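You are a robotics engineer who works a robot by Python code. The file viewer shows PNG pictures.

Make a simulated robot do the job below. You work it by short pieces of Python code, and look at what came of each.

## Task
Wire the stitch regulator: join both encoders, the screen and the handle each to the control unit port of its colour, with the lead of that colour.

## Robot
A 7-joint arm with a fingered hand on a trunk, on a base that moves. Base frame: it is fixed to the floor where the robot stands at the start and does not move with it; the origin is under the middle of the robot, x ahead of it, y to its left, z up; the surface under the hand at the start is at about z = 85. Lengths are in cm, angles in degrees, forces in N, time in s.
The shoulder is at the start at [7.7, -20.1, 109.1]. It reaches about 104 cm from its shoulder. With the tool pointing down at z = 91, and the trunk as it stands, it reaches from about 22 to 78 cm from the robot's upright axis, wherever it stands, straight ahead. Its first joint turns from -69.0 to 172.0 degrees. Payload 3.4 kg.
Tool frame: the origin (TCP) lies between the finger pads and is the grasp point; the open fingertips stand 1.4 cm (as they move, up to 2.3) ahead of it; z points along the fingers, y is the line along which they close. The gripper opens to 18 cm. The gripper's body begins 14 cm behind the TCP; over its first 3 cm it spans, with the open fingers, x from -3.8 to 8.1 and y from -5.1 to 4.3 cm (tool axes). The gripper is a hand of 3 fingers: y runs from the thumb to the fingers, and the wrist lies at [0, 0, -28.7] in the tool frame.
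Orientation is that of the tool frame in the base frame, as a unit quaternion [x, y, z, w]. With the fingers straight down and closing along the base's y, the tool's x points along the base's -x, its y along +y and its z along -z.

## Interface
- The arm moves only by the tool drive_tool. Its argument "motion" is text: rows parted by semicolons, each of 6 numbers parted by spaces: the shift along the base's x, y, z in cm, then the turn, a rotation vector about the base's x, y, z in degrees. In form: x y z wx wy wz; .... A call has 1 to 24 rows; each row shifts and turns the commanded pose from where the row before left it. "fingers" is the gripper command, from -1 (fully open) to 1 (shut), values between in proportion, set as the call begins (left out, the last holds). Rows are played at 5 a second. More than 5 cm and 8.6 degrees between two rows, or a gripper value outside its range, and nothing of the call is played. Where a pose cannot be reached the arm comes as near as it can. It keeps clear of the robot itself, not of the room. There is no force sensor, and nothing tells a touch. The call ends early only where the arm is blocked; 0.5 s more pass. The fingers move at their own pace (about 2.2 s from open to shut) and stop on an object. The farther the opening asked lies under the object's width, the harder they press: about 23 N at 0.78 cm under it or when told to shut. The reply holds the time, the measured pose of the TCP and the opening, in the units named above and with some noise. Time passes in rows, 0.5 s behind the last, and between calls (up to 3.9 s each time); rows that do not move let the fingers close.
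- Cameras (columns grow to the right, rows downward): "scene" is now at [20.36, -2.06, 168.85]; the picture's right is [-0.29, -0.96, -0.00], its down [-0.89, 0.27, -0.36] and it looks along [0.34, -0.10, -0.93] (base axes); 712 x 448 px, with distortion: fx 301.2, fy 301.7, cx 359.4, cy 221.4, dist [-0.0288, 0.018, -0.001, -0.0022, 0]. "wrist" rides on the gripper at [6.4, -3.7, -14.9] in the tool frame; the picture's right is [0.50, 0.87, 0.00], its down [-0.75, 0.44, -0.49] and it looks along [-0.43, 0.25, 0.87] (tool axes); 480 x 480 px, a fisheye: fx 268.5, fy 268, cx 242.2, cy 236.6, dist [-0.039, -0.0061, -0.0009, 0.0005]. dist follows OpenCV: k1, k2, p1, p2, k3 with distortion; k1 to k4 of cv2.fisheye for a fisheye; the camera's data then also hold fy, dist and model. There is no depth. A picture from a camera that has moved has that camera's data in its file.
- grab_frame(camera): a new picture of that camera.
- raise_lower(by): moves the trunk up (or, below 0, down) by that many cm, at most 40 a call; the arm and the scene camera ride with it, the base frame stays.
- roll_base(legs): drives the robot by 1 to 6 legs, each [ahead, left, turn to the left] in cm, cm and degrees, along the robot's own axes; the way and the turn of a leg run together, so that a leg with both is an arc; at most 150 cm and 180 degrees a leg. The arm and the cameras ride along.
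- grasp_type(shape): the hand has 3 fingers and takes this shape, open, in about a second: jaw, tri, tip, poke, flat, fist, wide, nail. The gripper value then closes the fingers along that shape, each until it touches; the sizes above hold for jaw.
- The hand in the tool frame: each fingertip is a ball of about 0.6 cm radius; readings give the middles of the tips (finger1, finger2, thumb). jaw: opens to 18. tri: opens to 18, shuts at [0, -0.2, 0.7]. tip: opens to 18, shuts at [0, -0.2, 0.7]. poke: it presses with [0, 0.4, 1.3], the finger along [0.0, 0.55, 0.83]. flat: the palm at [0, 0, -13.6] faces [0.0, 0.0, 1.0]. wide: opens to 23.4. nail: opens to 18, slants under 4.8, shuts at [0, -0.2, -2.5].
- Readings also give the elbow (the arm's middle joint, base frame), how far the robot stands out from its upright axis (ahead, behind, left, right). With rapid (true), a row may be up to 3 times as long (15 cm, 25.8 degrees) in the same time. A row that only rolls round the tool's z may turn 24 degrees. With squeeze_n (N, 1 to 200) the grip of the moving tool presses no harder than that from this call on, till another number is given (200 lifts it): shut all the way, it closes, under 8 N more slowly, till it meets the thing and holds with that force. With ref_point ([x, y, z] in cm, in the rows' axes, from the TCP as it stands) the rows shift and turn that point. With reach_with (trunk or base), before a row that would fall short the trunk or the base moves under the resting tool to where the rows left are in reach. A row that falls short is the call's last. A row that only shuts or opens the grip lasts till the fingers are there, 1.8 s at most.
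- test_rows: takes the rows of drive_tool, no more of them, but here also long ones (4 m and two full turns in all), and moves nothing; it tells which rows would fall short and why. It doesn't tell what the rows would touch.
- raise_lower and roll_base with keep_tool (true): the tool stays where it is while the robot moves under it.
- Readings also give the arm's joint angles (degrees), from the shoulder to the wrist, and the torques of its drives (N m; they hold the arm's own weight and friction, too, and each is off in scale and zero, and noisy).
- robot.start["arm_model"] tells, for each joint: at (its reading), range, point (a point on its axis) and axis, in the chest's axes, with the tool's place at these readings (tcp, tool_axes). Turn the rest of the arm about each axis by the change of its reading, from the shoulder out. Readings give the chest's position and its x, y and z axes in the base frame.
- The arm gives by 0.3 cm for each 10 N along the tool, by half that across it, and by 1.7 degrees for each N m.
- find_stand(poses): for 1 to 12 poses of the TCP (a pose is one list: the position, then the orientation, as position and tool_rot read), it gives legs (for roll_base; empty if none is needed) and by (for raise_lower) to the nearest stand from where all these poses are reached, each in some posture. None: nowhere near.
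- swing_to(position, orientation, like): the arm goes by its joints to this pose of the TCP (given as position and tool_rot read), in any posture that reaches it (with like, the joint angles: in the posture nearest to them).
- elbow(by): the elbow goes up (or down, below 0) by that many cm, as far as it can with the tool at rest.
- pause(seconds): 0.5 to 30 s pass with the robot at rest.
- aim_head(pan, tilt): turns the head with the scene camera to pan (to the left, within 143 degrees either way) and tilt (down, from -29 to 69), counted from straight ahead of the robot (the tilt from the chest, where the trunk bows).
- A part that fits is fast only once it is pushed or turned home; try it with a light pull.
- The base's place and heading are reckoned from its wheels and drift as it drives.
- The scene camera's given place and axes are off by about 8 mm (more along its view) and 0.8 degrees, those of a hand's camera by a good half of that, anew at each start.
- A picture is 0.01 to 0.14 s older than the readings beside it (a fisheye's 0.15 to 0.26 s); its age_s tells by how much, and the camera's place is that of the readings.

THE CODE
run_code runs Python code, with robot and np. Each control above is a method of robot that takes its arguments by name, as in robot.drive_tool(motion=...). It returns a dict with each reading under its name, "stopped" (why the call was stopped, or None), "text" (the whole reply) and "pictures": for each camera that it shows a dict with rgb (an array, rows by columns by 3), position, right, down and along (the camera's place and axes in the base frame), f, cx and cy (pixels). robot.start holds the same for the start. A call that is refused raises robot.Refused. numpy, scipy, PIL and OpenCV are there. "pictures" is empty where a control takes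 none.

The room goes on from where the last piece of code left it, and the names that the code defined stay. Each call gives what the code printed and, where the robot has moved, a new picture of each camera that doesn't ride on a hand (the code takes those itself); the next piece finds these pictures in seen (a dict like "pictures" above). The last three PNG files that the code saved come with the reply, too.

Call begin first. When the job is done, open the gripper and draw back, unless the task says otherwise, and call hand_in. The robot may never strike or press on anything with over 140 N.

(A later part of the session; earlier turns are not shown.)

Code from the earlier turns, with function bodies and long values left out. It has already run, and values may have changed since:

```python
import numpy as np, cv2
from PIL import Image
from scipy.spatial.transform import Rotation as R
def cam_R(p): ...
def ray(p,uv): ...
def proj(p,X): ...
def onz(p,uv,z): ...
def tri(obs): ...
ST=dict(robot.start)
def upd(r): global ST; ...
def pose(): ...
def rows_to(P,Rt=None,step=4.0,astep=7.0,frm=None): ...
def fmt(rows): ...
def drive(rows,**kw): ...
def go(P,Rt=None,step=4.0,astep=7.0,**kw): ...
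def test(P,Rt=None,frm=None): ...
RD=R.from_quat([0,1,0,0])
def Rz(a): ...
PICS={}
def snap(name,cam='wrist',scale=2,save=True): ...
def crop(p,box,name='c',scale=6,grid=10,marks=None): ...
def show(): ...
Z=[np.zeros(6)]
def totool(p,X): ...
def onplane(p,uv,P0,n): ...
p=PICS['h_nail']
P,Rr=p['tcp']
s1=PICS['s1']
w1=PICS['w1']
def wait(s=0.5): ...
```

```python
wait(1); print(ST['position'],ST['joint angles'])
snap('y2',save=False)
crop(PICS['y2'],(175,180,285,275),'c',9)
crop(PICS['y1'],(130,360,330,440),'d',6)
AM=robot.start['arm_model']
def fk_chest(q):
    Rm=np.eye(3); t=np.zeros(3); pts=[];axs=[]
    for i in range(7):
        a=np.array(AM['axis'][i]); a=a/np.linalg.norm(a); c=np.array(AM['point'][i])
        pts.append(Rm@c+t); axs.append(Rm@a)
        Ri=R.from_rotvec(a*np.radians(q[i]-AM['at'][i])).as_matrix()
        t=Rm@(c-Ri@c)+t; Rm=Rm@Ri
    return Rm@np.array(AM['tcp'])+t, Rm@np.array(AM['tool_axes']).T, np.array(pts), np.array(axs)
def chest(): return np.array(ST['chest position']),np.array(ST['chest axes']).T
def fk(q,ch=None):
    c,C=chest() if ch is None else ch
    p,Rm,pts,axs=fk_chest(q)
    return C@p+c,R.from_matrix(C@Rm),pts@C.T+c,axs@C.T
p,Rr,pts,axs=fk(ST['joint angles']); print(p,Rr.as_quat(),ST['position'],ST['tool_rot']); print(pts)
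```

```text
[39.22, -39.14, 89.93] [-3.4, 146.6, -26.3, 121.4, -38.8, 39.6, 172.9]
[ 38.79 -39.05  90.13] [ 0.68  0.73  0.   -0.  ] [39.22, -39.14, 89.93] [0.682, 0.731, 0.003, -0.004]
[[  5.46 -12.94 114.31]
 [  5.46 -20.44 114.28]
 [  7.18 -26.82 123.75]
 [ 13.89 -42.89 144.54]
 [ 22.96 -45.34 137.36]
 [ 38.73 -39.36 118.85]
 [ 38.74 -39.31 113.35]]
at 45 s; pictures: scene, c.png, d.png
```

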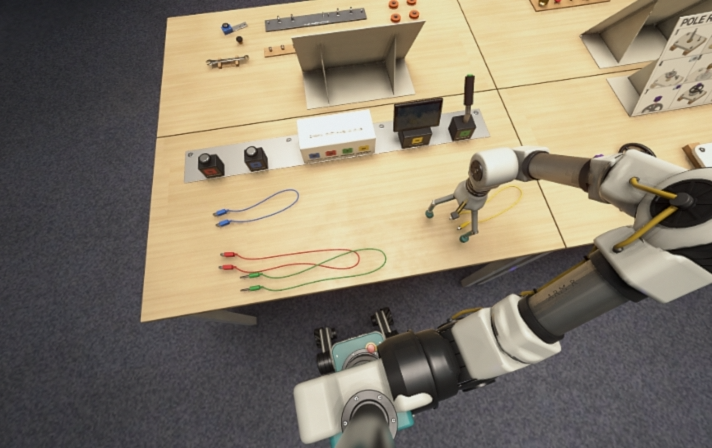

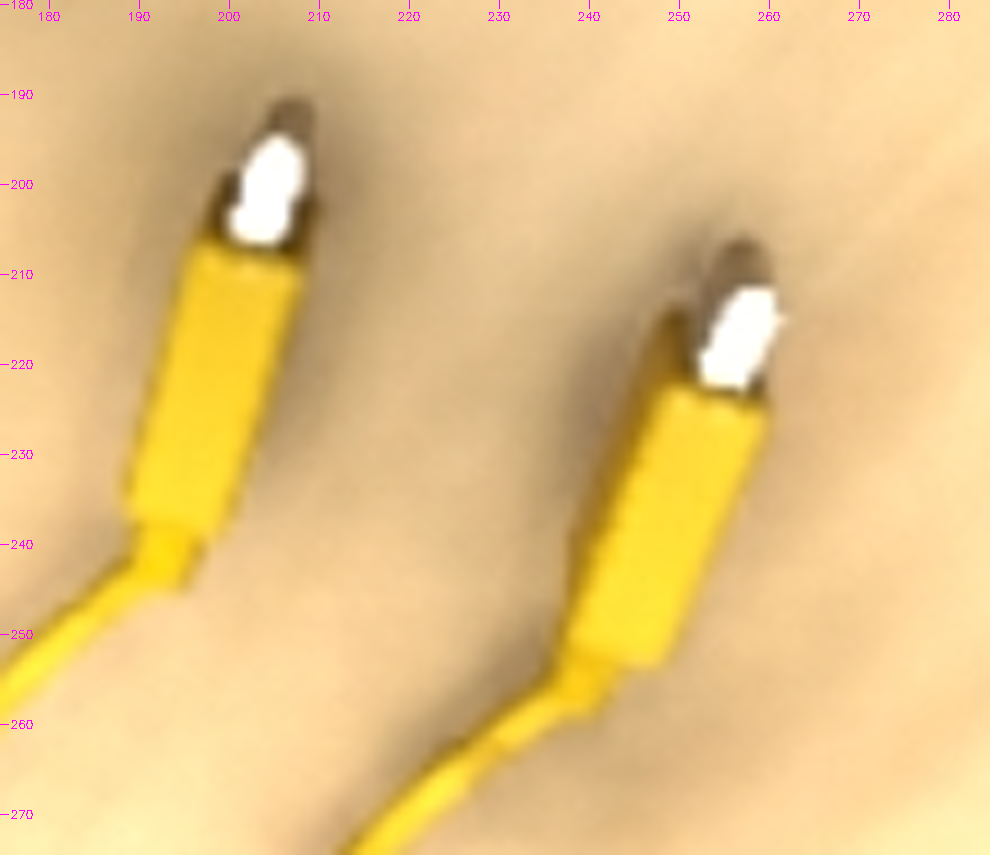

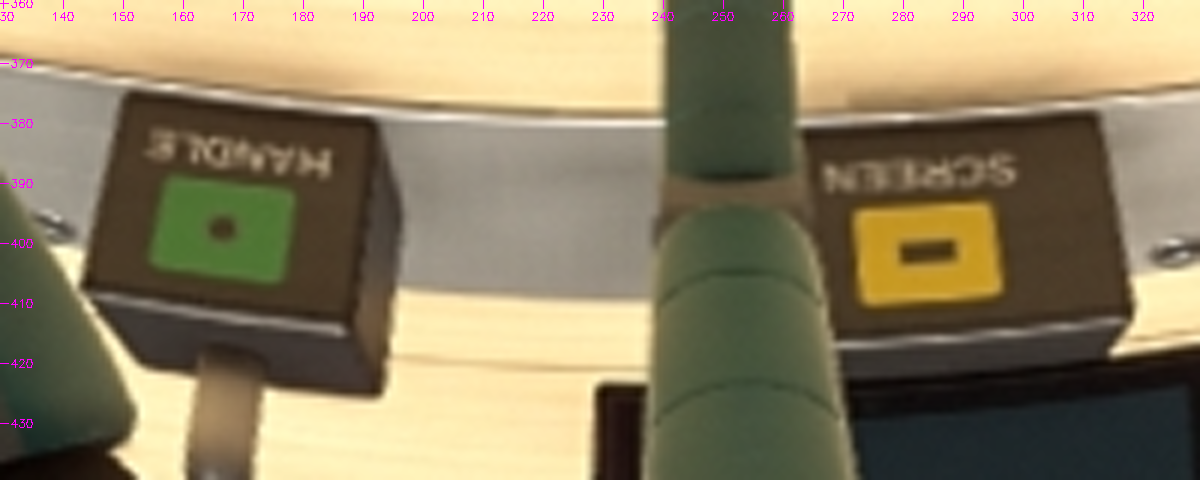

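```python
y1=PICS['y1'];y2=PICS['y2']
C={}
for n,a,b in [('fn',(255,202),(248.5,221.5)),('ff',(258.5,212),(260,225.5)),('rn',(224.5,213),(237,251)),('rf',(228,222),(248,254)),('fnb',(254.5,195.5),(249.5,213.5)),('tip',(268,203.5),(258.5,211.5)),('rel',(213.5,216.5),(238,258)),
 ('Bfn',(237,153),(196.5,206.5)),('Bff',(241,164),(208.5,209)),('Brn',(203.5,166.5),(188.5,236)),('Brf',(208,177),(199.5,239))]:
    C[n],e=tri([(y1,a),(y2,b)]); print(n,C[n],e)
for a,b in [('fn','ff'),('fn','rn'),('fn','fnb'),('Bfn','Bff'),('Bfn','Brn')]: print(a,b,np.linalg.norm(C[a]-C[b]))
```

```text
fn [ 40.4  -40.22  86.34] [array([-0.4,  2.5]), array([-1.6, -2.1])]
ff [ 41.31 -40.01  86.35] [array([-0.4,  2.6]), array([-1.7, -2.2])]
rn [ 41.   -42.71  86.68] [array([-0.4,  2.7]), array([-1.6, -2.2])]
rf [ 41.92 -42.54  86.5 ] [array([-0.4,  2.8]), array([-1.8, -2.3])]
fnb [ 40.51 -40.2   84.69] [array([-0.4,  2.7]), array([-1.8, -2.2])]
tip [ 40.63 -39.18  86.22] [array([-0.3,  1.9]), array([-1.3, -1.7])]
rel [ 41.77 -43.81  85.57] [array([-0.4,  3.1]), array([-1.9, -2.4])]
Bfn [ 36.4  -41.28  86.41] [array([-0.7,  3.8]), array([-2.5, -2.9])]
Bff [ 37.31 -41.06  86.19] [array([-0.6,  3.4]), array([-2.2, -2.7])]
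Brn [ 37.16 -43.91  86.26] [array([-0.6,  3.1]), array([-1.9, -2.4])]
Brf [ 38.05 -43.68  86.2 ] [array([-0.5,  3. ]), array([-1.8, -2.3])]
fn ff 0.9287704632004192
fn rn 2.575151957757548
fn fnb 1.6532389033397106
Bfn Bff 0.9616650758237786
Bfn Brn 2.74029355945824
at 45 s; pictures: none, as the robot has not moved
```

```python
from scipy.optimize import least_squares
LO=np.array(AM['range'])[:,0];HI=np.array(AM['range'])[:,1]
def ik(P,Rt,q0,ch=None,wc=0.02):
    mid=(LO+HI)/2; hw=(HI-LO)/2
    def f(q):
        p,Rr,pts,_=fk(q,ch)
        return np.r_[(p-P)*3,np.degrees((Rr*Rt.inv()).as_rotvec()),wc*30*((q-mid)/hw)**3]
    s=least_squares(f,np.clip(q0,LO+1,HI-1),bounds=(LO,HI),max_nfev=60)
    p,Rr,pts,_=fk(s.x,ch)
    return s.x,np.linalg.norm(p-P),np.degrees((Rr*Rt.inv()).magnitude()),pts[3]
go([39.2,-39,102])
q0=np.array([100,60,-90,90,-60,80,60.])
for P,Rt in [([40,-20,102],Rz(23)*RD),([45,0,102],Rz(60)*RD),([48,28,92],Rz(120)*RD),([60,30,92],Rz(120)*RD),([37,24,87],Rz(120)*RD),([39,-42,86],Rz(130)*RD),([66,-20,91],Rz(23)*RD),([61,-53,91],Rz(23)*RD),([67,-4,91],Rz(23)*RD),([69,15,91],Rz(23)*RD)]:
    print(P,*ik(np.array(P),Rt,q0))
show()
```

```text
[40, -20, 102] [129.1   59.26 -99.94 118.08 -67.77  97.92 125.93] 0.000596381909713637 0.0033812449316157132 [ 25.07 -51.88 124.63]
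[45, 0, 102] [ 126.91   26.64 -100.99  101.04  -63.89   88.14  101.37] 0.00023323701386235952 0.0023061962326129536 [ 37.2  -34.88 130.47]
[48, 28, 92] [111.49 -15.63 -98.67  58.82 -72.04  86.71  42.87] 0.0016360404586235303 0.009657771110107276 [ 40.96  -6.99 121.77]
[60, 30, 92] [105.45 -23.   -93.59  29.2  -80.28  89.49  22.22] 0.8359890202408187 3.776320223900431 [ 39.58  -2.43 118.03]
[37, 24, 87] [109.6   -9.54 -98.75  85.58 -77.07  80.55  63.11] 0.0008878003550810065 0.005606015919902386 [ 42.41 -10.91 120.85]
[39, -42, 86] [ 11.76 105.84 -13.88 115.03 -79.43  75.09 -18.88] 0.010265106850974093 0.006769304390404964 [  8.1  -57.65 123.3 ]
[66, -20, 91] [ 110.07   37.66 -102.58   70.18  -79.16   88.97   98.32] 0.00023836311390103577 0.0025442610218292575 [ 37.47 -41.44 119.76]
[61, -53, 91] [108.82  63.48 -98.07  58.87 -86.91  94.36  62.13] 0.0004330025692094204 0.003229604662376556 [ 25.44 -53.42 116.85]
[67, -4, 91] [ 109.32   18.93 -102.9    61.44  -75.99   87.67  107.94] 0.000206396858311807 0.0028027909557923275 [ 42.48 -29.94 120.39]
[69, 15, 91] [104.17 -13.17 -96.77  22.72 -79.97  92.87 102.74] 0.005194732097544898 0.026492214229550476 [ 42.25  -8.54 117.38]
t 46.6
position [39.35, -39.01, 102.01]
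tool_rot [0.682, 0.731, 0.004, -0.006]
finger_gap 11.73
fingertips [[5.58, 3.16, 0.66], [-5.62, 3.12, 0.8], [0.07, -6.4, 0.83]]
joint angles [12.6, 147.2, -21.4, 115.7, -36.7, 62.0, 173.1]
joint torques [6.96, 12.81, 5.25, -5.89, 0.79, 0.03, -0.23]
elbow [6.17, -41.79, 145.23]
robot x, y, heading [0.0, -0.1, -0.2]
chest position [4.18, -0.53, 113.71]
at 47 s; pictures: scene
```

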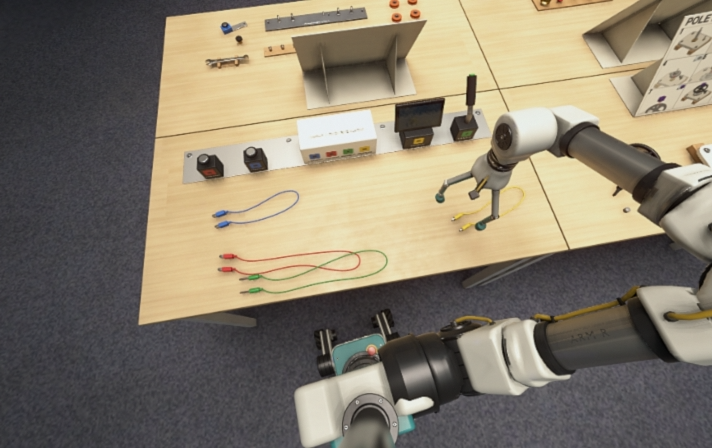

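```python
go([42,-36,103],Rz(20)*RD); print(ST['joint angles'],ST['elbow'])
go([52,-15,101],Rz(0)*RD); print(ST['joint angles'],ST['elbow'])
wait(); show()
snap('p1')
```

```text
[5.7, 124.2, 6.1, 110.6, -56.4, 81.6, 90.3] [9.75, -52.01, 135.33]
go err [-0.46 -0.16  0.4 ] 0.2806902870644475 t: 52.7
position: [52.46, -14.84, 100.6]
tool_rot: [-0.001, 1.0, -0.002, -0.001]
finger_gap: 11.73
shape: jaw
fingertips: [[5.58, 3.16, 0.66], [-5.62, 3.12, 0.8], [0.07, -6.4, 0.83]]
joint angles: [-33.7, 143.0, 47.5, 98.6, -54.6, 78.2, 133.3]
joint torques: [17.85, 4.67, 7.16, -4.98, 0.84, -0.07, -
[-33.7, 143.0, 47.5, 98.6, -54.6, 78.2, 133.3] [29.15, -41.18, 135.33]
t 53.2
position [52.5, -14.92, 100.64]
tool_rot [0.0, 1.0, -0.001, -0.001]
finger_gap 11.73
fingertips [[5.58, 3.16, 0.66], [-5.62, 3.12, 0.8], [0.07, -6.4, 0.83]]
joint angles [-33.7, 142.9, 47.4, 98.7, -54.6, 78.2, 133.3]
joint torques [17.9, 5.79, 7.76, -4.62, 0.95, -0.01, -0.08]
elbow [29.16, -41.23, 135.41]
robot x, y, heading [-0.15, -0.05, -0.2]
chest position [4.68, -0.42, 112.88]
at 53 s; pictures: scene, p1.png
```

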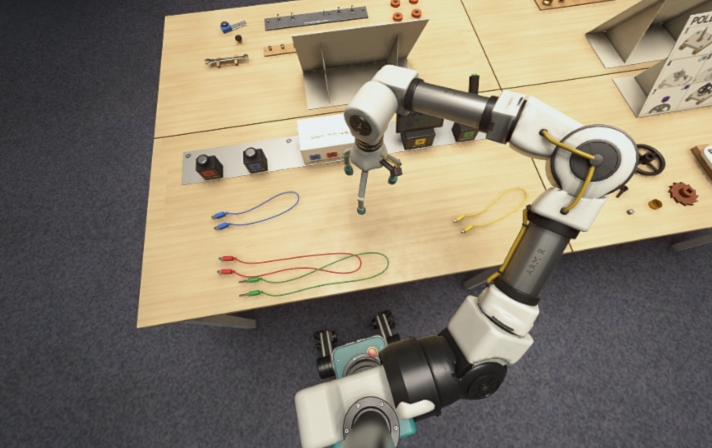

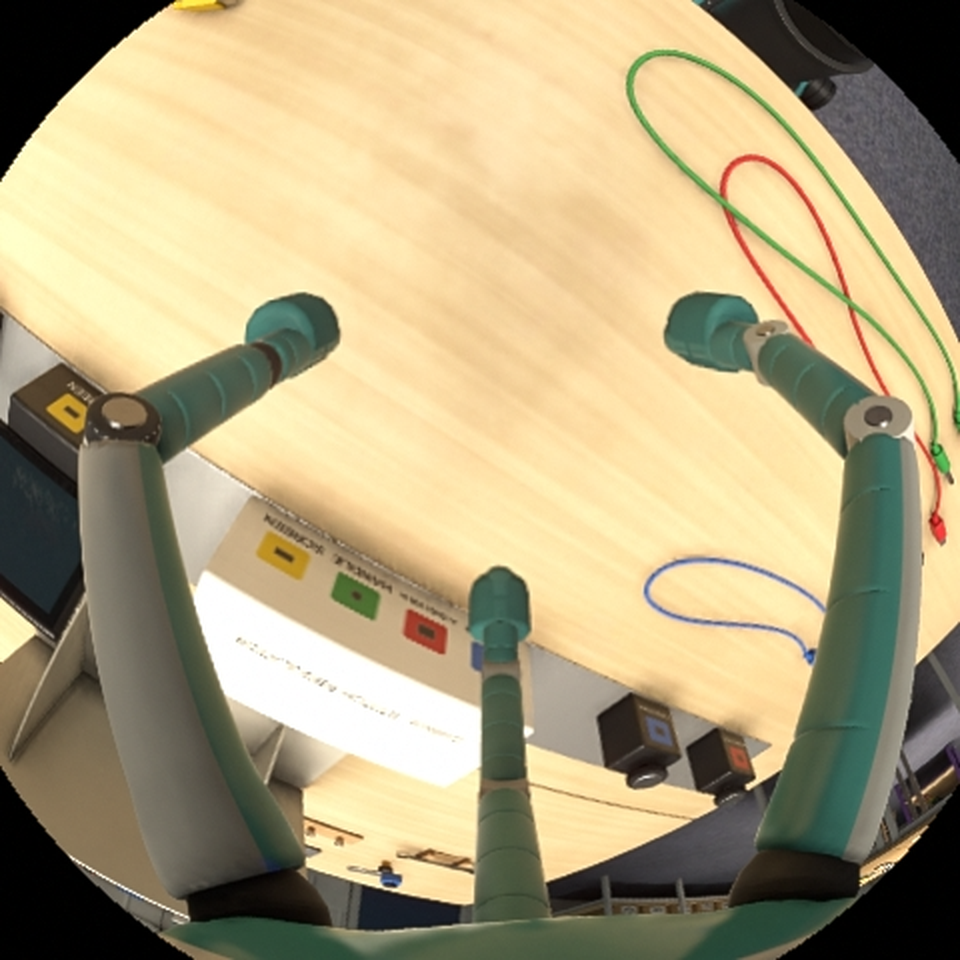

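```python
go([44,-12,112],Rz(23)*RD)
P=np.array([44,-10,112.]);Rt=Rz(23)*RD
q,*e=ik(P,Rt,q0); print(q,e)
r=upd(robot.swing_to(position=list(P),orientation=list(Rt.as_quat()),like=list(q))); print(r['text'])
print(wait()['position'],wait()['position'])
```

```text
[ 140.95   39.3  -101.75  100.2   -55.46   99.85  127.5 ] [np.float64(0.0006161690207618087), np.float64(0.0037735582452938106), array([ 30.4 , -42.15, 132.85])]
Traceback (most recent call last):
  File "code13", line 5, in <module>
    r=upd(robot.swing_to(position=list(P),orientation=list(Rt.as_quat()),like=list(q))); print(r['text'])
          ~~~~~~~~~~~~~~^^^^^^^^^^^^^^^^^^^^^^^^^^^^^^^^^^^^^^^^^^^^^^^^^^^^^^^^^^^^^^
Refused: it found no way there; nothing moved
at 55 s; pictures: scene
```

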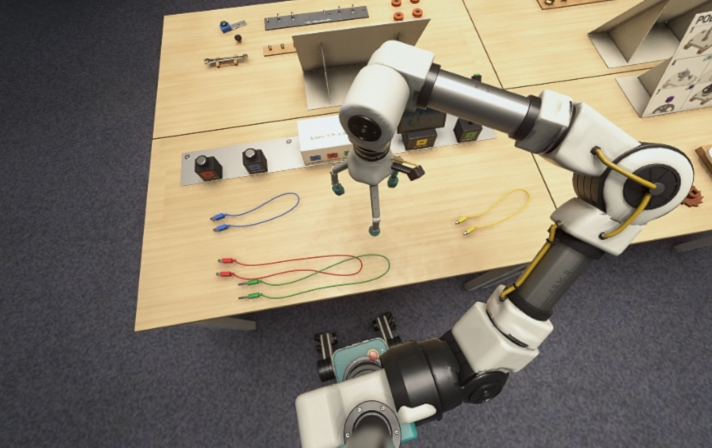

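```python
print(ST['joint angles'])
go([38,-42,104],Rz(23)*RD); print(ST['joint angles'],ST['elbow'])
P=np.array([42,-30,104.]);Rt=Rz(23)*RD
q,*e=ik(P,Rt,np.array([140,70,-110,110,-70,100,120.])); print(q,e)
try:
    r=upd(robot.swing_to(position=[float(x) for x in P],orientation=[float(x) for x in Rt.as_quat()],like=[float(x) for x in q])); print(r['text'])
except robot.Refused as ex: print(ex)
print(wait()['position'],wait()['position'])
```

```text
[-25.5, 140.3, 61.8, 102.6, -48.8, 93.0, 120.3]
[-8.6, 96.4, 47.8, 108.1, -73.8, 116.2, 92.5] [11.01, -58.16, 116.91]
[133.85  69.42 -97.39 110.29 -69.51 109.18 110.51] [np.float64(0.0010227982734566836), np.float64(0.0045416513223966075), array([ 20.44, -55.47, 119.99])]
t: 63.6
position: [42.0, -30.1, 104.05]
tool_rot: [-0.2, 0.98, 0.003, 0.0]
finger_gap: 11.73
shape: jaw
fingertips: [[5.58, 3.16, 0.66], [-5.62, 3.12, 0.8], [0.07, -6.4, 0.83]]
joint angles: [-1.9, 117.7, 39.4, 110.4, -56.7, 99.7, 103.2]
joint torques: [10.04, 13.42, 7.62, -4.2, 0.92, -0.01, -0.15]
elbow: [16.13, -53.26, 125.56]
trunk travel left (down, up): [-22.0, 32.2]
robot x, y, heading: [-0.15, -0.05, -0.2]
stands out: [51.1, 25.5, 23.8, 62.3]
chest position: [7.05, -0.46, 107.32]
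chest axes: [[0.9741, 0.0012, -0.2263], [0.0, 1.0, 0.0052], [0.2263, -0.0051, 0.974]]
head pan, tilt: [-16.6, 68.8]
[42.02, -30.1, 104.03] [42.03, -30.1, 104.03]
at 65 s; pictures: scene
```

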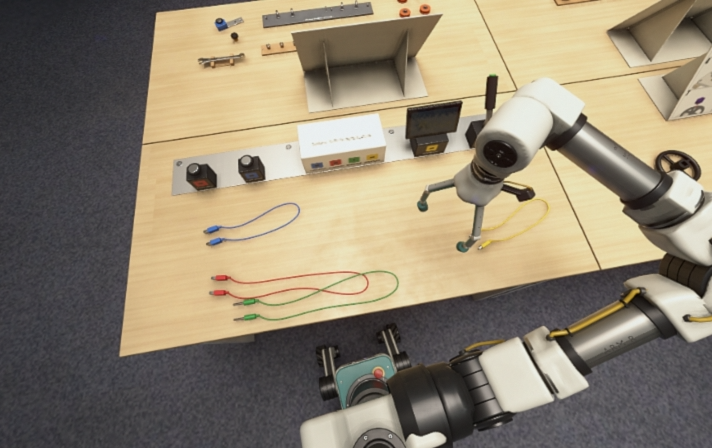

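```python
def js(): print(ST['position'],ST['joint angles'],ST['elbow'],ST['chest position'])
upd(robot.raise_lower(by=12,keep_tool=True)); js()
go([38,-44,99],Rz(23)*RD); js()
upd(robot.elbow(by=-15)); js()
```

```text
[42.04, -29.9, 103.83] [-21.3, 118.6, 31.5, 113.3, -65.1, 82.8, 102.4] [15.32, -52.95, 135.96] [2.49, -0.6, 119.31]
[37.87, -44.09, 99.23] [-5.0, 87.4, 24.7, 111.3, -87.4, 105.6, 88.0] [7.15, -58.71, 118.68] [2.33, -0.72, 119.61]
[37.8, -44.11, 99.16] [16.5, 79.4, 10.4, 111.4, -92.5, 115.1, 88.1] [8.76, -57.95, 113.58] [2.39, -0.7, 119.25]
at 70 s; pictures: scene
```

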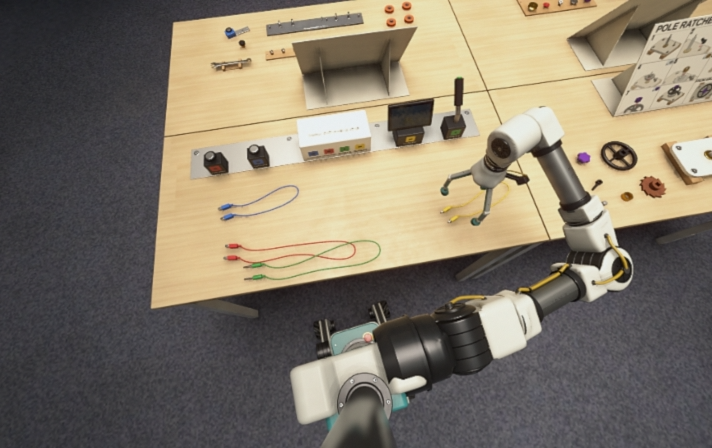

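```python
for P in [[44,-38,98],[50,-28,98],[52,-15,98]]:
    go(P,Rz(23)*RD); js()
```

```text
[44.24, -37.88, 98.03] [54.9, 69.6, -28.6, 106.8, -96.4, 116.2, 95.9] [17.7, -55.88, 111.76] [2.52, -0.75, 119.18]
go err [0.33 0.11 0.47] 0.3558742638307498 t: 73.5
position: [49.67, -28.11, 97.53]
tool_rot: [-0.202, 0.979, -0.001, 0.001]
finger_gap: 11.73
shape: jaw
fingertips: [[5.58, 3.16, 0.66], [-5.62, 3.12, 0.8], [0.07, -6.4, 0.83]]
joint angles: [75.0, 58.1, -53.2, 102.4, -96.4, 111.8, 106.4]
joint torques: [16.8, 4.99, 8.93, 1.36, 0.89, -0.14, -
[49.67, -28.11, 97.53] [75.0, 58.1, -53.2, 102.4, -96.4, 111.8, 106.4] [26.13, -51.39, 113.61] [2.68, -0.58, 119.32]
[52.11, -15.07, 98.11] [93.6, 44.2, -76.7, 98.3, -89.1, 102.7, 121.3] [33.98, -44.82, 119.34] [2.68, -0.51, 119.0]
at 75 s; pictures: scene
```

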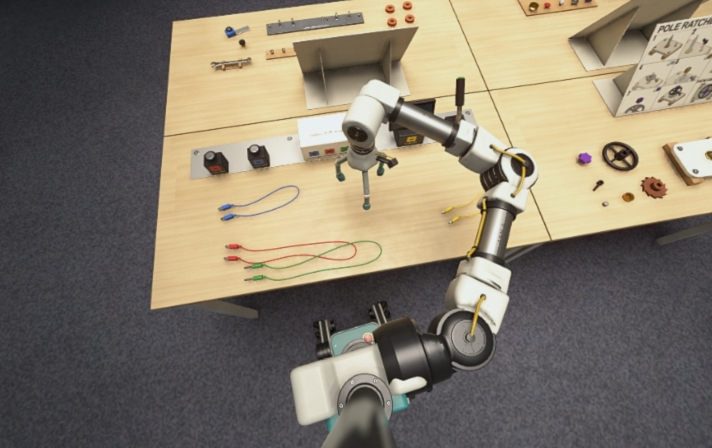

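```python
def Ry(a): return R.from_euler('y',a,degrees=True)
def Rx(a): return R.from_euler('x',a,degrees=True)
def ori(h,t,s): return Rz(h)*Ry(-t)*Rz(s)*RD
def go2(P,Rt=None,tol=0.08,n=2,**kw):
    drive(rows_to(P,Rt,kw.pop('step',4.0),kw.pop('astep',7.0)),**kw)
    for i in range(n):
        wait(0.5); p,Rr=pose(); e=np.array(P)-p
        ea=0 if Rt is None else np.degrees((Rt*Rr.inv()).magnitude())
        if np.linalg.norm(e)<tol and ea<0.4: return
        if np.linalg.norm(e)>1.5 or ea>4: print('BIG err',e,ea,ST['joint angles']); return
        drive(rows_to(P,Rt))
    wait(0.5)
for P,Rt in [([60,-12,94],ori(-7,45,10)),([60,-12,95],ori(-7,45,90)),([58,-12,97],ori(-7,30,170))]:
    print(*ik(np.array(P),Rt,np.array(ST['joint angles'])))
go2([60,-12,94],ori(-7,45,10)); js()
snap('c1')
```

```text
[  80.33   43.84  -73.8   123.05 -139.82   93.7   158.28] 0.0015067398840680137 0.011046605143283497 [ 33.45 -44.8  112.49]
[ 106.5    41.75 -102.21  121.77 -129.82   81.22   92.65] 0.0007490242202837157 0.0056605978879346935 [ 34.46 -43.67 124.68]
[ 110.06   42.71  -99.62  113.2  -108.43   80.24   -0.4 ] 0.00028388628373935207 0.0023674833229762058 [ 33.63 -44.17 126.58]
[59.84, -12.17, 94.17] [87.9, 44.3, -81.9, 123.4, -136.8, 90.8, 163.2] [33.56, -44.52, 115.9] [2.67, -0.55, 119.0]
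at 80 s; pictures: scene, c1.png
```

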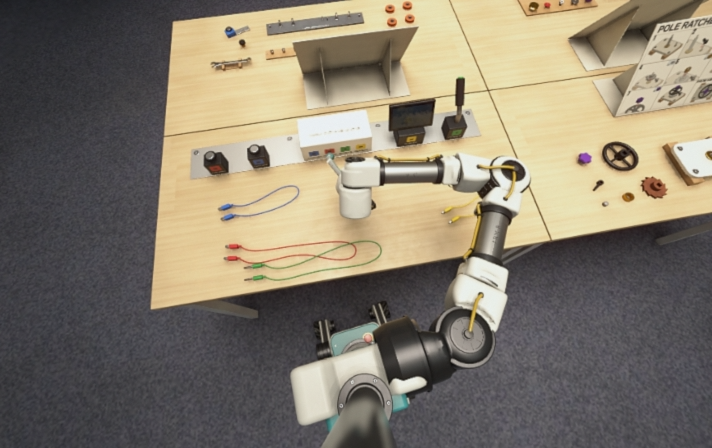

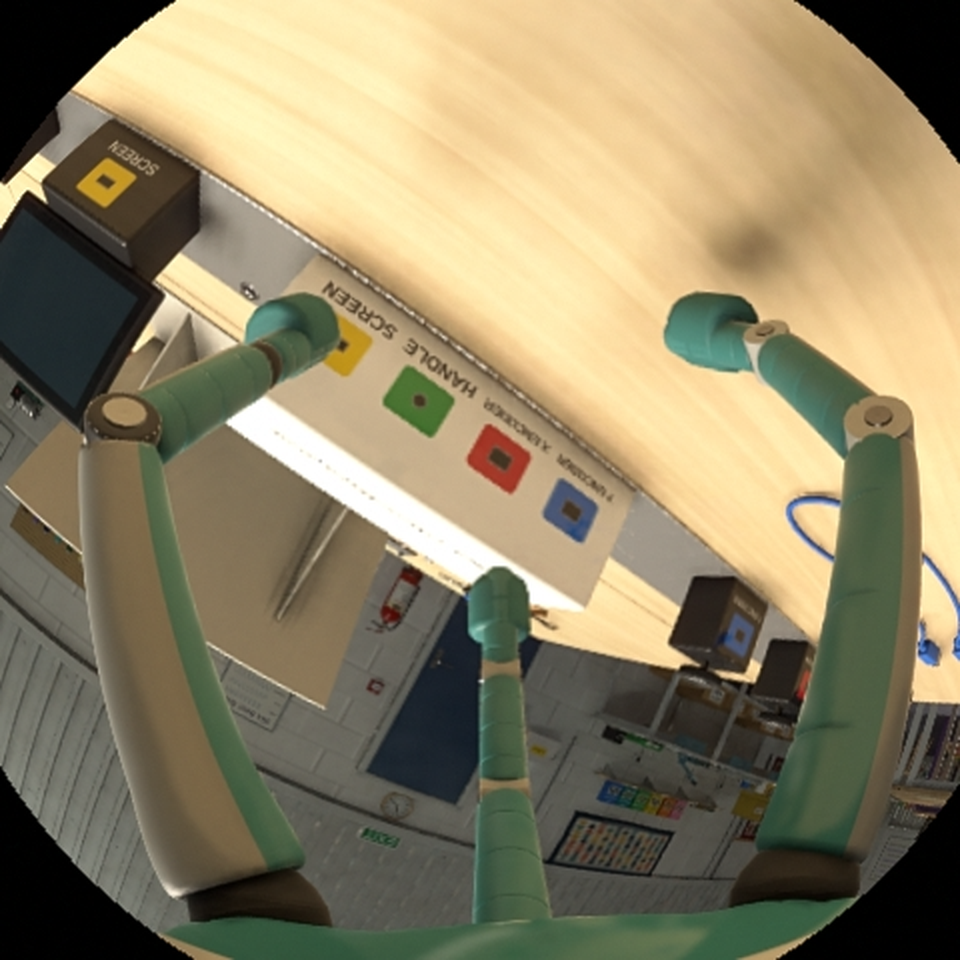

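```python
for d in [[0,0,0],[0,0,0],[.1,0,0],[.1,0,0],[-.1,0,0],[0,.1,0],[0,0,.1],[0,0,-.1],[0,0,0]]:
    drive([np.r_[d,0,0,0]]); a=ST['position']; wait(); print(d,a,ST['position'],ST['tool_rot'])
snap('c1',save=False)
crop(PICS['c1'],(150,140,330,290),'c',6)
for n,P,Rt in [('c2',[61,-12,95],ori(-7,45,90)),('c3',[60,-12,98],ori(-7,35,150)),('c4',[60,-12,98],ori(-7,35,210)),('c5',[58,-6,96],ori(-35,35,100)),('c6',[58,-18,96],ori(25,35,40)),('c7',[60,-12,94],ori(-7,15,30))]:
    go(P,Rt); wait(0.7); js(); snap(n,save=False)
im=np.vstack([np.hstack([PICS[s]['rgb'] for s in ss]) for ss in [['c2','c3','c4'],['c5','c6','c7']]]); Image.fromarray(im).save('a.png')
```

```text
[0, 0, 0] [59.84, -12.16, 94.16] [59.84, -12.16, 94.16] [-0.023, 0.924, -0.054, 0.378]
[0, 0, 0] [59.84, -12.16, 94.16] [59.84, -12.16, 94.16] [-0.023, 0.924, -0.054, 0.378]
[0.1, 0, 0] [59.94, -12.03, 94.09] [59.93, -12.02, 94.09] [-0.023, 0.924, -0.054, 0.378]
[0.1, 0, 0] [59.93, -12.01, 94.09] [59.93, -12.02, 94.1] [-0.023, 0.924, -0.054, 0.378]
[-0.1, 0, 0] [59.91, -12.18, 94.24] [59.92, -12.16, 94.2] [-0.023, 0.924, -0.054, 0.378]
[0, 0.1, 0] [59.89, -11.92, 94.14] [59.89, -11.92, 94.14] [-0.023, 0.924, -0.054, 0.378]
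[0, 0, 0.1] [59.93, -12.01, 94.33] [59.93, -12.02, 94.34] [-0.023, 0.924, -0.054, 0.378]
[0, 0, -0.1] [59.89, -11.9, 94.04] [59.89, -11.89, 94.03] [-0.023, 0.924, -0.054, 0.378]
[0, 0, 0] [59.88, -11.89, 94.03] [59.89, -11.89, 94.04] [-0.023, 0.924, -0.054, 0.378]
[61.07, -12.08, 94.81] [103.4, 42.1, -99.1, 120.8, -131.4, 82.2, 90.7] [34.7, -43.95, 123.54] [2.6, -0.46, 119.38]
[60.06, -12.05, 98.14] [112.8, 41.2, -104.6, 113.7, -112.7, 76.8, 23.3] [33.6, -42.85, 129.61] [2.28, -0.48, 120.21]
[59.87, -12.04, 97.97] [118.7, 39.3, -111.7, 114.0, -110.6, 72.3, -34.1] [33.11, -42.27, 132.2] [2.35, -0.32, 120.02]
[58.2, -5.79, 96.0] [101.5, 21.8, -93.3, 102.3, -115.3, 102.7, 101.7] [40.57, -31.39, 124.08] [2.62, -0.21, 119.54]
[57.67, -17.88, 95.98] [90.7, 66.1, -82.7, 117.4, -106.3, 63.4, 79.9] [22.56, -54.1, 118.69] [2.37, -0.58, 119.66]
go err [-0.23  0.33 -0.14] 0.3608215253758563 t: 107.4
position: [60.23, -12.33, 94.14]
tool_rot: [-0.199, 0.972, -0.042, 0.121]
finger_gap: 11.73
shape: jaw
fingertips: [[5.58, 3.16, 0.66], [-5.62, 3.12, 0.8], [0.07, -6.4, 0.83]]
joint angles: [94.2, 39.9, -84.8, 96.3, -102.6, 88.8, 122.9]
joint torques: [21.67, 0.77, 9.92, 0.56, 0.67, -0.26, 
[60.2, -12.31, 94.12] [94.2, 39.9, -84.8, 96.5, -102.7, 88.7, 122.9] [35.78, -42.61, 120.12] [2.41, -0.46, 119.92]
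at 108 s; pictures: scene, c.png, a.png
```

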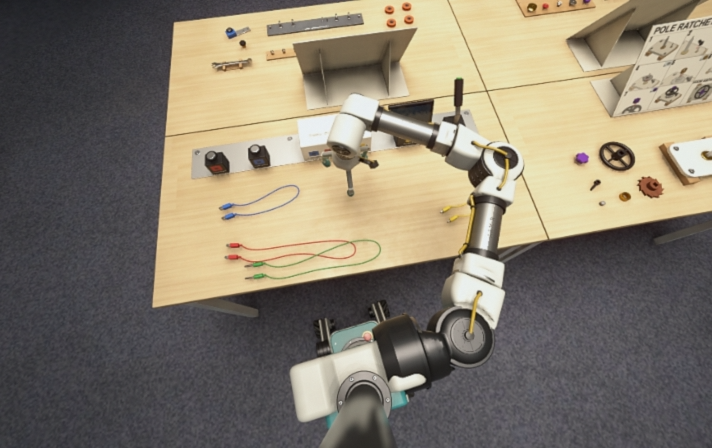

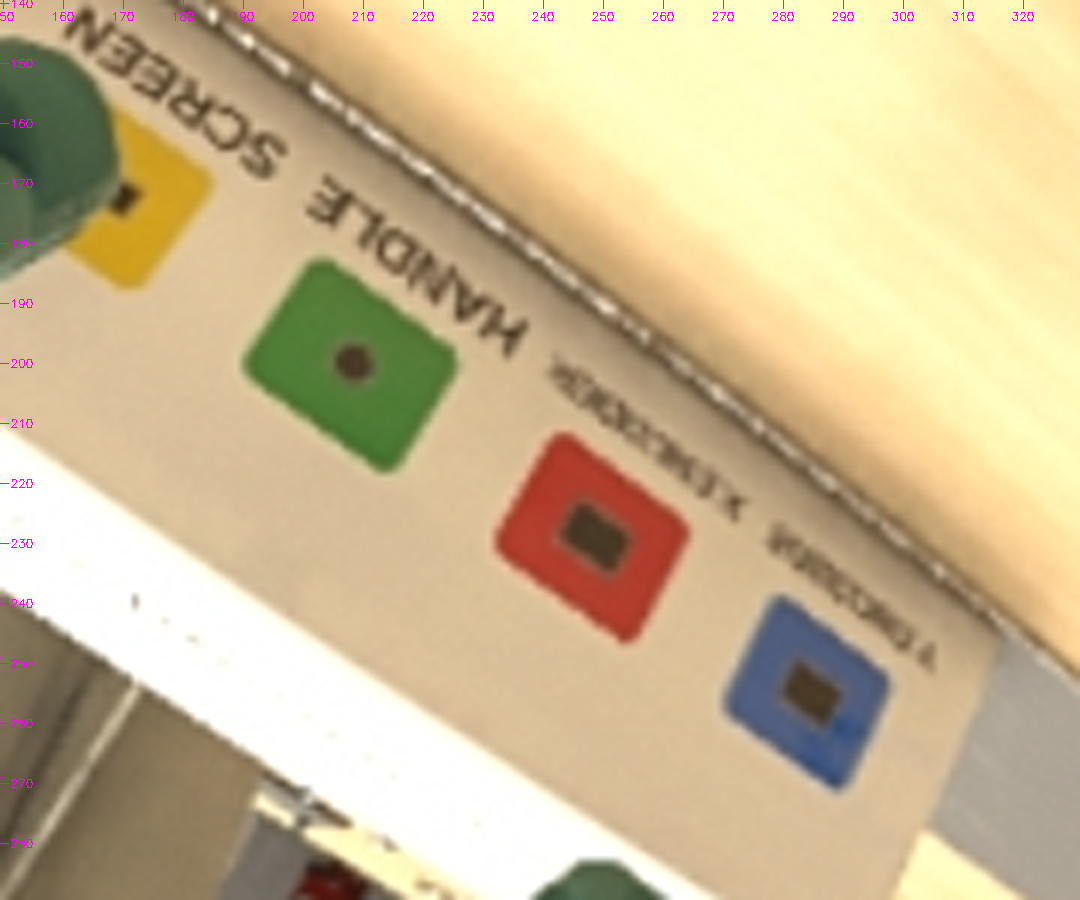

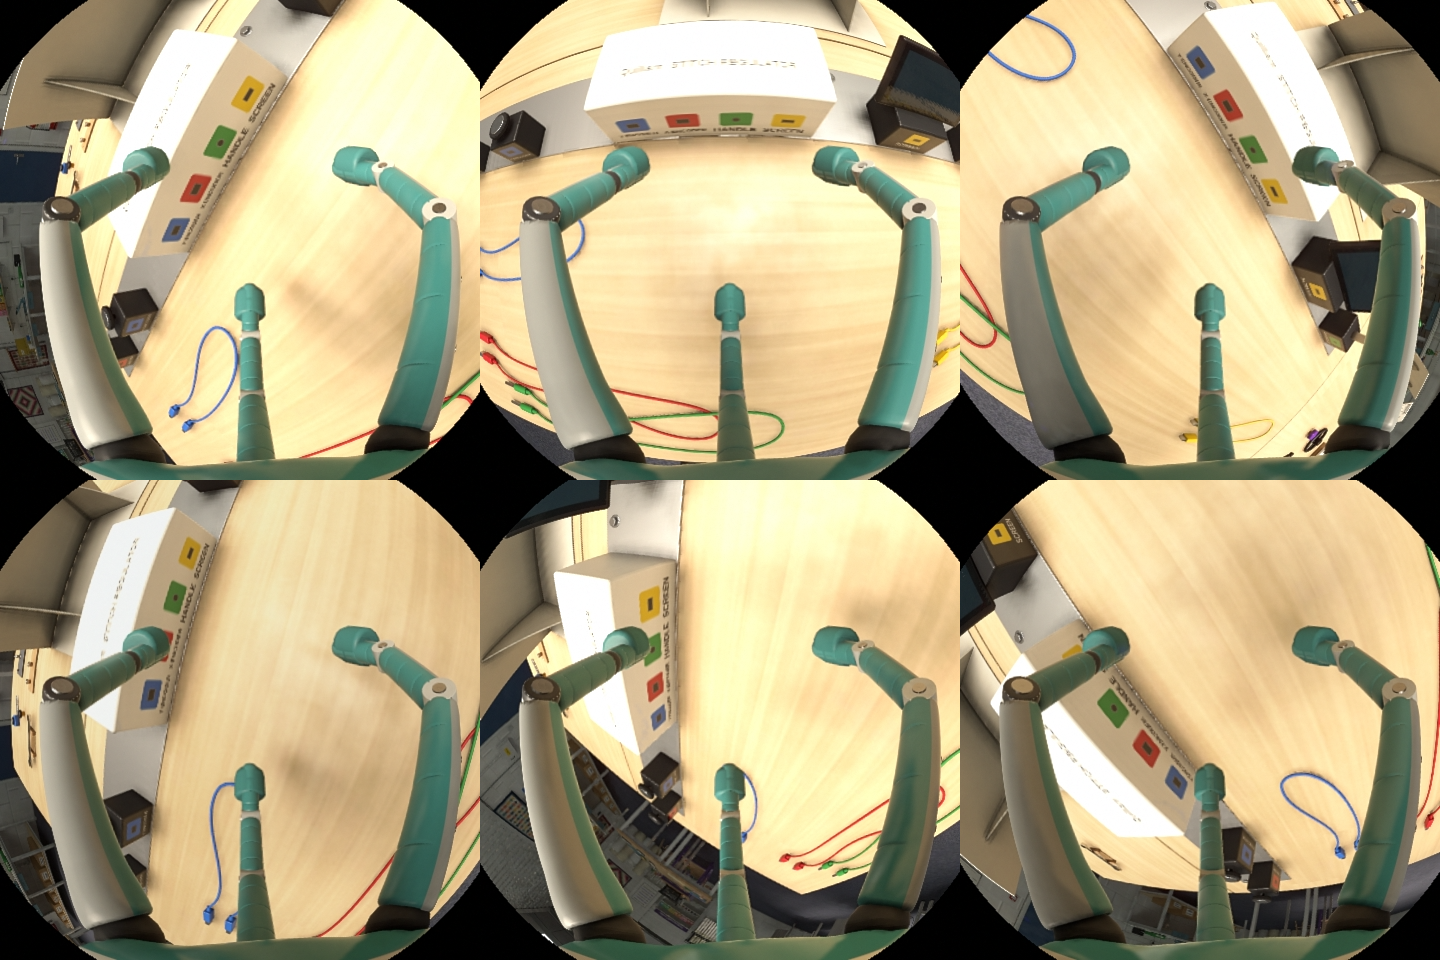

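```python
names=['c1','c2','c3','c4','c5','c6','c7','p1']
ms=[];mr=[]
for n in names:
    p=PICS[n];P,Rr=p['tcp']
    ms.append(Rr.inv().apply(p['position']-P)); mr.append((Rr.inv()*R.from_matrix(cam_R(p))).as_quat())
MT=np.mean(ms,0); MR=R.from_quat(mr).mean(); print(MT,np.std(ms,0),MR.as_matrix())
CAL=np.zeros(6)
def fix(p,cal=None):
    if p['model']!='fisheye' or p.get('fixed'): return p
    cal=CAL if cal is None else cal
    q=dict(p); Rn=R.from_matrix(cam_R(p)); 
    Rt=Rn*R.from_rotvec(np.radians(cal[3:])); M=Rt.as_matrix()
    q['position']=np.array(p['position'])+Rn.apply(cal[:3]); q['right'],q['down'],q['along']=M[:,0],M[:,1],M[:,2]; q['fixed']=True
    return q
def rect(p,c,ex,ey,w,h,res=0.03):
    xs=np.arange(-w/2,w/2+1e-6,res); ys=np.arange(-h/2,h/2+1e-6,res)
    X,Y=np.meshgrid(xs,ys)
    pts=np.array(c)+X[...,None]*np.array(ex)+Y[...,None]*np.array(ey)
    uv=proj(p,pts.reshape(-1,3)).reshape(X.shape+(2,)).astype(np.float32)
    return cv2.remap(p['rgb'],uv[...,0],uv[...,1],cv2.INTER_CUBIC),xs,ys
def hv(h): return np.array([np.cos(np.radians(h)),np.sin(np.radians(h)),0])
HD=-6.8
PORT=dict(yC=np.array([68.84,-19.95,91.3]),gC=np.array([69.49,-14.65,91.3]),rC=np.array([70.1,-9.21,91.3]),bC=np.array([70.8,-3.83,91.3]))
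cen=np.mean(list(PORT.values()),0)
ims=[rect(fix(PICS[n]),cen,hv(HD-90),[0,0,-1],24,7,0.04)[0] for n in names]
Image.fromarray(np.vstack([np.hstack(ims[i:i+2]) for i in range(0,8,2)])).save('a.png')
```

```text
[  6.44  -3.82 -14.74] [0.1  0.11 0.07] [[ 0.5  -0.75 -0.43]
 [ 0.87  0.43  0.25]
 [-0.   -0.49  0.87]]
at 108 s; pictures: a.png
```

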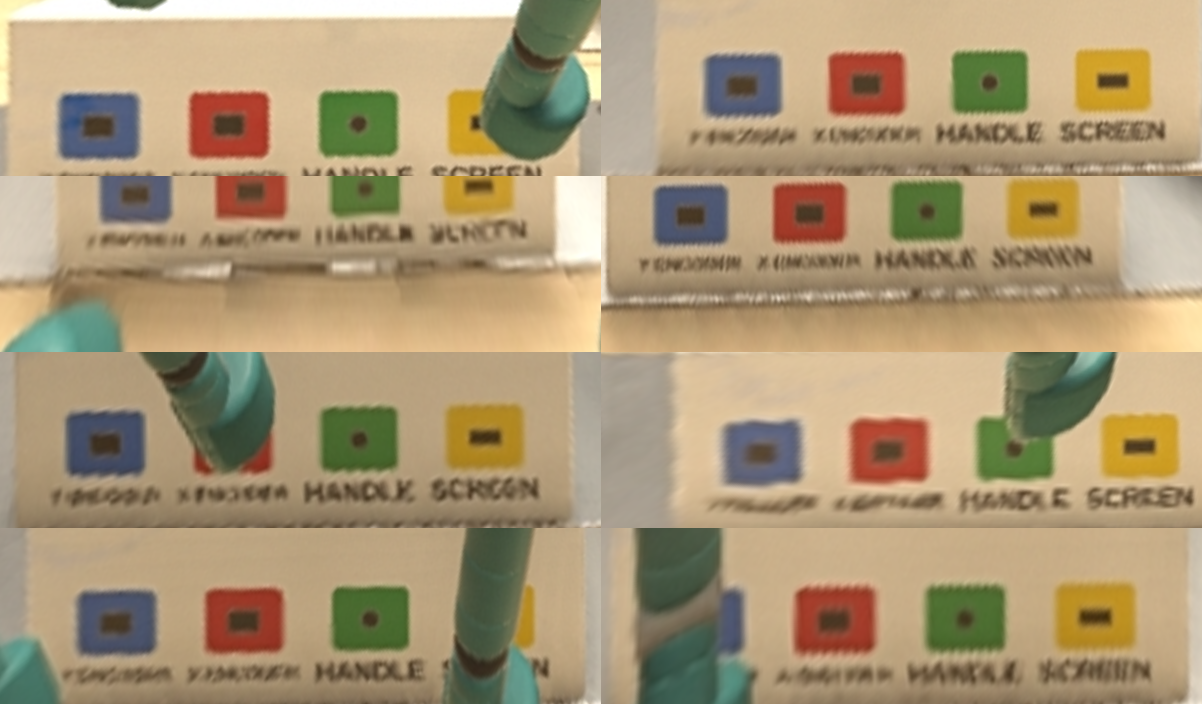

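```python
from scipy import ndimage as ndi
def cmask(im,col):
    h=cv2.cvtColor(im,cv2.COLOR_RGB2HSV).astype(int); H,S,V=h[...,0],h[...,1],h[...,2]
    if col=='r': return ((H<8)|(H>170))&(S>130)&(V>60)
    if col=='g': return (H>36)&(H<66)&(S>105)&(V>45)
    if col=='b': return (H>100)&(H<128)&(S>45)&(V>50)
    if col=='y': return (H>17)&(H<32)&(S>155)&(V>110)
def plate(p,c,col,hd=None,w=10,h=9,res=0.03,dbg=False):
    hd=HD if hd is None else hd
    ex=hv(hd-90);ey=np.array([0,0,-1.])
    im,xs,ys=rect(p,c,ex,ey,w,h,res)
    m=ndi.binary_fill_holes(ndi.binary_opening(cmask(im,col),iterations=2))
    lab,n=ndi.label(m)
    if n==0: return None
    ar=ndi.sum(m,lab,range(1,n+1)); k=np.argmax(ar)+1; m=lab==k
    yy,xx=np.nonzero(m); (cx,cy),(a,b),an=cv2.minAreaRect(np.c_[xx,yy].astype(np.float32))
    fill=m.sum()/(a*b+1e-9)
    X=np.array(c)+(xs[0]+xx.mean()*res)*ex+(ys[0]+yy.mean()*res)*ey
    return dict(X=X,uv=proj(p,X)[0],size=(max(a,b)*res,min(a,b)*res),fill=fill)
OBS=[]
for n in names:
    for k,c in PORT.items():
        d=plate(fix(PICS[n]),c,k[0],w=12,h=12)
        if d is None: continue
        ok=d['fill']>0.86 and 2.6<d['size'][0]<3.5 and 2.1<d['size'][1]<2.9 and d['size'][0]/d['size'][1]<1.4
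        print(n,k,d['uv'],np.round(d['size'],2),round(d['fill'],2),ok)
        if ok: OBS.append((n,k,d['uv']))
```

```text
c1 yC [173.56 174.02] [2.52 2.04] 0.66 False
c1 gC [208.44 200.12] [3.06 2.52] 0.98 True
c1 rC [248.65 229.04] [3.14 2.56] 0.96 True
c1 bC [284.55 255.39] [2.97 2.46] 0.96 True
c2 yC [247.84  94.13] [2.94 2.4 ] 0.98 True
c2 gC [219.93 142.23] [2.94 2.38] 0.97 True
c2 rC [195.43 188.56] [2.94 2.37] 0.98 True
c2 bC [175.25 229.64] [2.73 2.19] 0.98 True
c3 yC [307.35 120.66] [2.71 2.17] 0.95 True
c3 gC [255.59 118.82] [2.75 2.07] 0.94 False
c3 rC [202.52 120.4 ] [2.7  2.04] 0.97 False
c3 bC [152.44 124.35] [2.49 1.77] 0.53 False
c4 yC [313.88 190.9 ] [2.73 2.28] 0.97 True
c4 gC [292.6  149.56] [2.76 2.25] 0.96 True
c4 rC [267.41 105.57] [2.82 2.25] 0.97 True
c4 bC [239.76  62.25] [2.7  2.08] 0.97 False
c5 yC [189.69  72.88] [3.   2.49] 0.97 True
c5 gC [174.91 117.23] [2.97 2.46] 0.97 True
c5 rC [169.52 155.42] [1.33 0.65] 0.72 False
c5 bC [150.67 214.27] [2.87 2.34] 0.95 True
c6 yC [169.61 123.72] [3.   2.46] 0.97 True
c6 gC [173.78 169.49] [2.91 2.37] 0.7 False
c6 rC [175.15 206.68] [2.91 2.43] 0.95 True
c6 bC [177.81 236.74] [2.59 2.14] 0.55 False
c7 yC [112.46 170.68] [2.41 0.68] 0.71 False
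c7 gC [153.37 227.64] [3.   2.46] 0.98 True
c7 rC [186.55 268.04] [3.05 2.46] 0.96 True
c7 bC [216.27 301.95] [2.79 2.25] 0.97 True
p1 yC [141.53 277.14] [3.09 2.58] 0.97 True
p1 gC [177.66 297.45] [3.06 2.46] 0.97 True
p1 rC [212.46 315.45] [3.09 2.49] 0.97 True
p1 bC [238.35 327.13] [2.21 0.79] 0.8 False
at 108 s; pictures: none, as the robot has not moved
```

```python
def fromtcp(p):
    q=dict(p);P,Rr=p['tcp']; M=(Rr*MR).as_matrix()
    q['position']=P+Rr.apply(MT); q['right'],q['down'],q['along']=M[:,0],M[:,1],M[:,2]; return q
keys=list(PORT)
def ba(OBS,src):
    def f(x):
        res=[]
        for n,k,uv in OBS:
            i=keys.index(k); res+=list(proj(fix(src(PICS[n]),x[:6]),x[6+3*i:9+3*i])[0]-uv)
        return np.r_[res,x[:3]/0.4*0.5,x[3:6]/0.4*0.5]
    x0=np.r_[np.zeros(6),np.concatenate([PORT[k] for k in keys])]
    s=least_squares(f,x0); return s
for src in [lambda p:p,fromtcp]:
    s=ba(OBS,src); print(s.x[:6],np.sqrt(np.mean(s.fun[:-6]**2))); print(s.x[6:].reshape(-1,3))
    print([(o[0],o[1],np.round(e,1).tolist()) for o,e in zip(OBS,s.fun[:-6].reshape(-1,2))])
```

```text
[-0.3   0.13  0.24 -0.33 -0.57  0.13] 0.49537856526217594
[[ 71.39 -20.09  89.32]
 [ 71.95 -14.48  89.43]
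 [ 72.63  -8.93  89.39]
 [ 73.19  -3.4   89.46]]
[('c1', 'gC', [-0.5, -0.4]), ('c1', 'rC', [-0.3, -0.4]), ('c1', 'bC', [-0.4, -0.2]), ('c2', 'yC', [0.3, 0.7]), ('c2', 'gC', [-0.2, 1.1]), ('c2', 'rC', [-0.1, 0.9]), ('c2', 'bC', [0.0, 0.8]), ('c3', 'yC', [-0.0, 0.1]), ('c4', 'yC', [0.5, 0.1]), ('c4', 'gC', [0.6, -0.0]), ('c4', 'rC', [0.7, -0.3]), ('c5', 'yC', [-0.3, -0.2]), ('c5', 'gC', [-0.7, -0.1]), ('c5', 'bC', [-0.9, -0.1]), ('c6', 'yC', [-0.0, -0.2]), ('c6', 'rC', [-0.3, 0.3]), ('c7', 'gC', [0.4, -1.2]), ('c7', 'rC', [0.2, -1.1]), ('c7', 'bC', [0.2, -0.8]), ('p1', 'yC', [0.0, 0.1]), ('p1', 'gC', [0.3, 0.5]), ('p1', 'rC', [0.1, 0.5])]
[-0.45  0.19  0.1  -0.31 -0.18 -0.1 ] 0.553439212931456
[[ 71.34 -19.94  89.43]
 [ 72.05 -14.43  89.29]
 [ 72.44  -8.87  89.42]
 [ 73.31  -3.17  89.23]]
[('c1', 'gC', [-0.3, -0.6]), ('c1', 'rC', [-0.5, 0.0]), ('c1', 'bC', [-0.1, -0.7]), ('c2', 'yC', [-1.2, 0.6]), ('c2', 'gC', [-0.7, 0.0]), ('c2', 'rC', [-0.5, 0.5]), ('c2', 'bC', [-0.8, 0.2]), ('c3', 'yC', [0.6, 1.1]), ('c4', 'yC', [-0.0, -0.3]), ('c4', 'gC', [0.1, -0.4]), ('c4', 'rC', [-0.1, 0.5]), ('c5', 'yC', [0.9, -0.2]), ('c5', 'gC', [0.9, -0.4]), ('c5', 'bC', [0.6, -0.1]), ('c6', 'yC', [-0.4, -1.1]), ('c6', 'rC', [-0.2, -1.2]), ('c7', 'gC', [0.3, 0.2]), ('c7', 'rC', [0.6, 0.3]), ('c7', 'bC', [-0.1, 0.4]), ('p1', 'yC', [0.5, 0.8]), ('p1', 'gC', [0.0, 0.4]), ('p1', 'rC', [0.5, 0.1])]
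at 108 s; pictures: none, as the robot has not moved
```

```python
s=ba(OBS,lambda p:p); CAL=s.x[:6].copy()
for i,k in enumerate(keys): PORT[k]=s.x[6+3*i:9+3*i]
HD=-6.15
go([52,-5,98],ori(0,0,60))
for n,P,Rt in [('g1',[38,21,91],ori(0,0,60)),('g2',[42,25,91],ori(0,0,120)),('r1',[47,27,91],ori(0,10,30)),('b1',[57,26,92],ori(20,20,30))]:
    print(*ik(np.array(P),Rt,np.array(ST['joint angles'])))
go([38,21,98],ori(0,0,60));
go([38,21,91],ori(0,0,60)); wait(.7); js(); snap('g1')
go([42,25,91],ori(0,0,120)); wait(.7); js(); snap('g2')
```

```text
[ 104.07   -4.69 -100.97   87.47  -79.06   78.89  120.08] 0.0006295948490357184 0.004447028406862059 [ 41.54 -13.96 125.97]
[101.24 -10.07 -99.26  74.06 -79.98  82.01  52.81] 0.000965001267440306 0.0061094009507585275 [ 41.03 -10.4  124.11]
[101.1  -13.24 -98.19  69.84 -89.88  82.04 143.23] 0.0011422439395094809 0.007504697152335782 [ 40.44  -8.34 124.  ]
[  98.68   -7.09  -95.16   68.26 -100.21   75.32  117.6 ] 0.0007416432125431472 0.004818849036963544 [ 41.62 -12.32 122.71]
[38.08, 20.91, 90.89] [93.5, -3.9, -88.1, 88.2, -90.9, 92.1, 122.3] [42.34, -14.33, 118.6] [2.56, -0.14, 119.06]
[41.92, 25.0, 91.01] [94.2, -9.4, -88.5, 75.6, -90.9, 91.4, 55.1] [41.76, -10.49, 118.92] [2.57, -0.11, 119.06]
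at 117 s; pictures: scene, g1.png, g2.png
```

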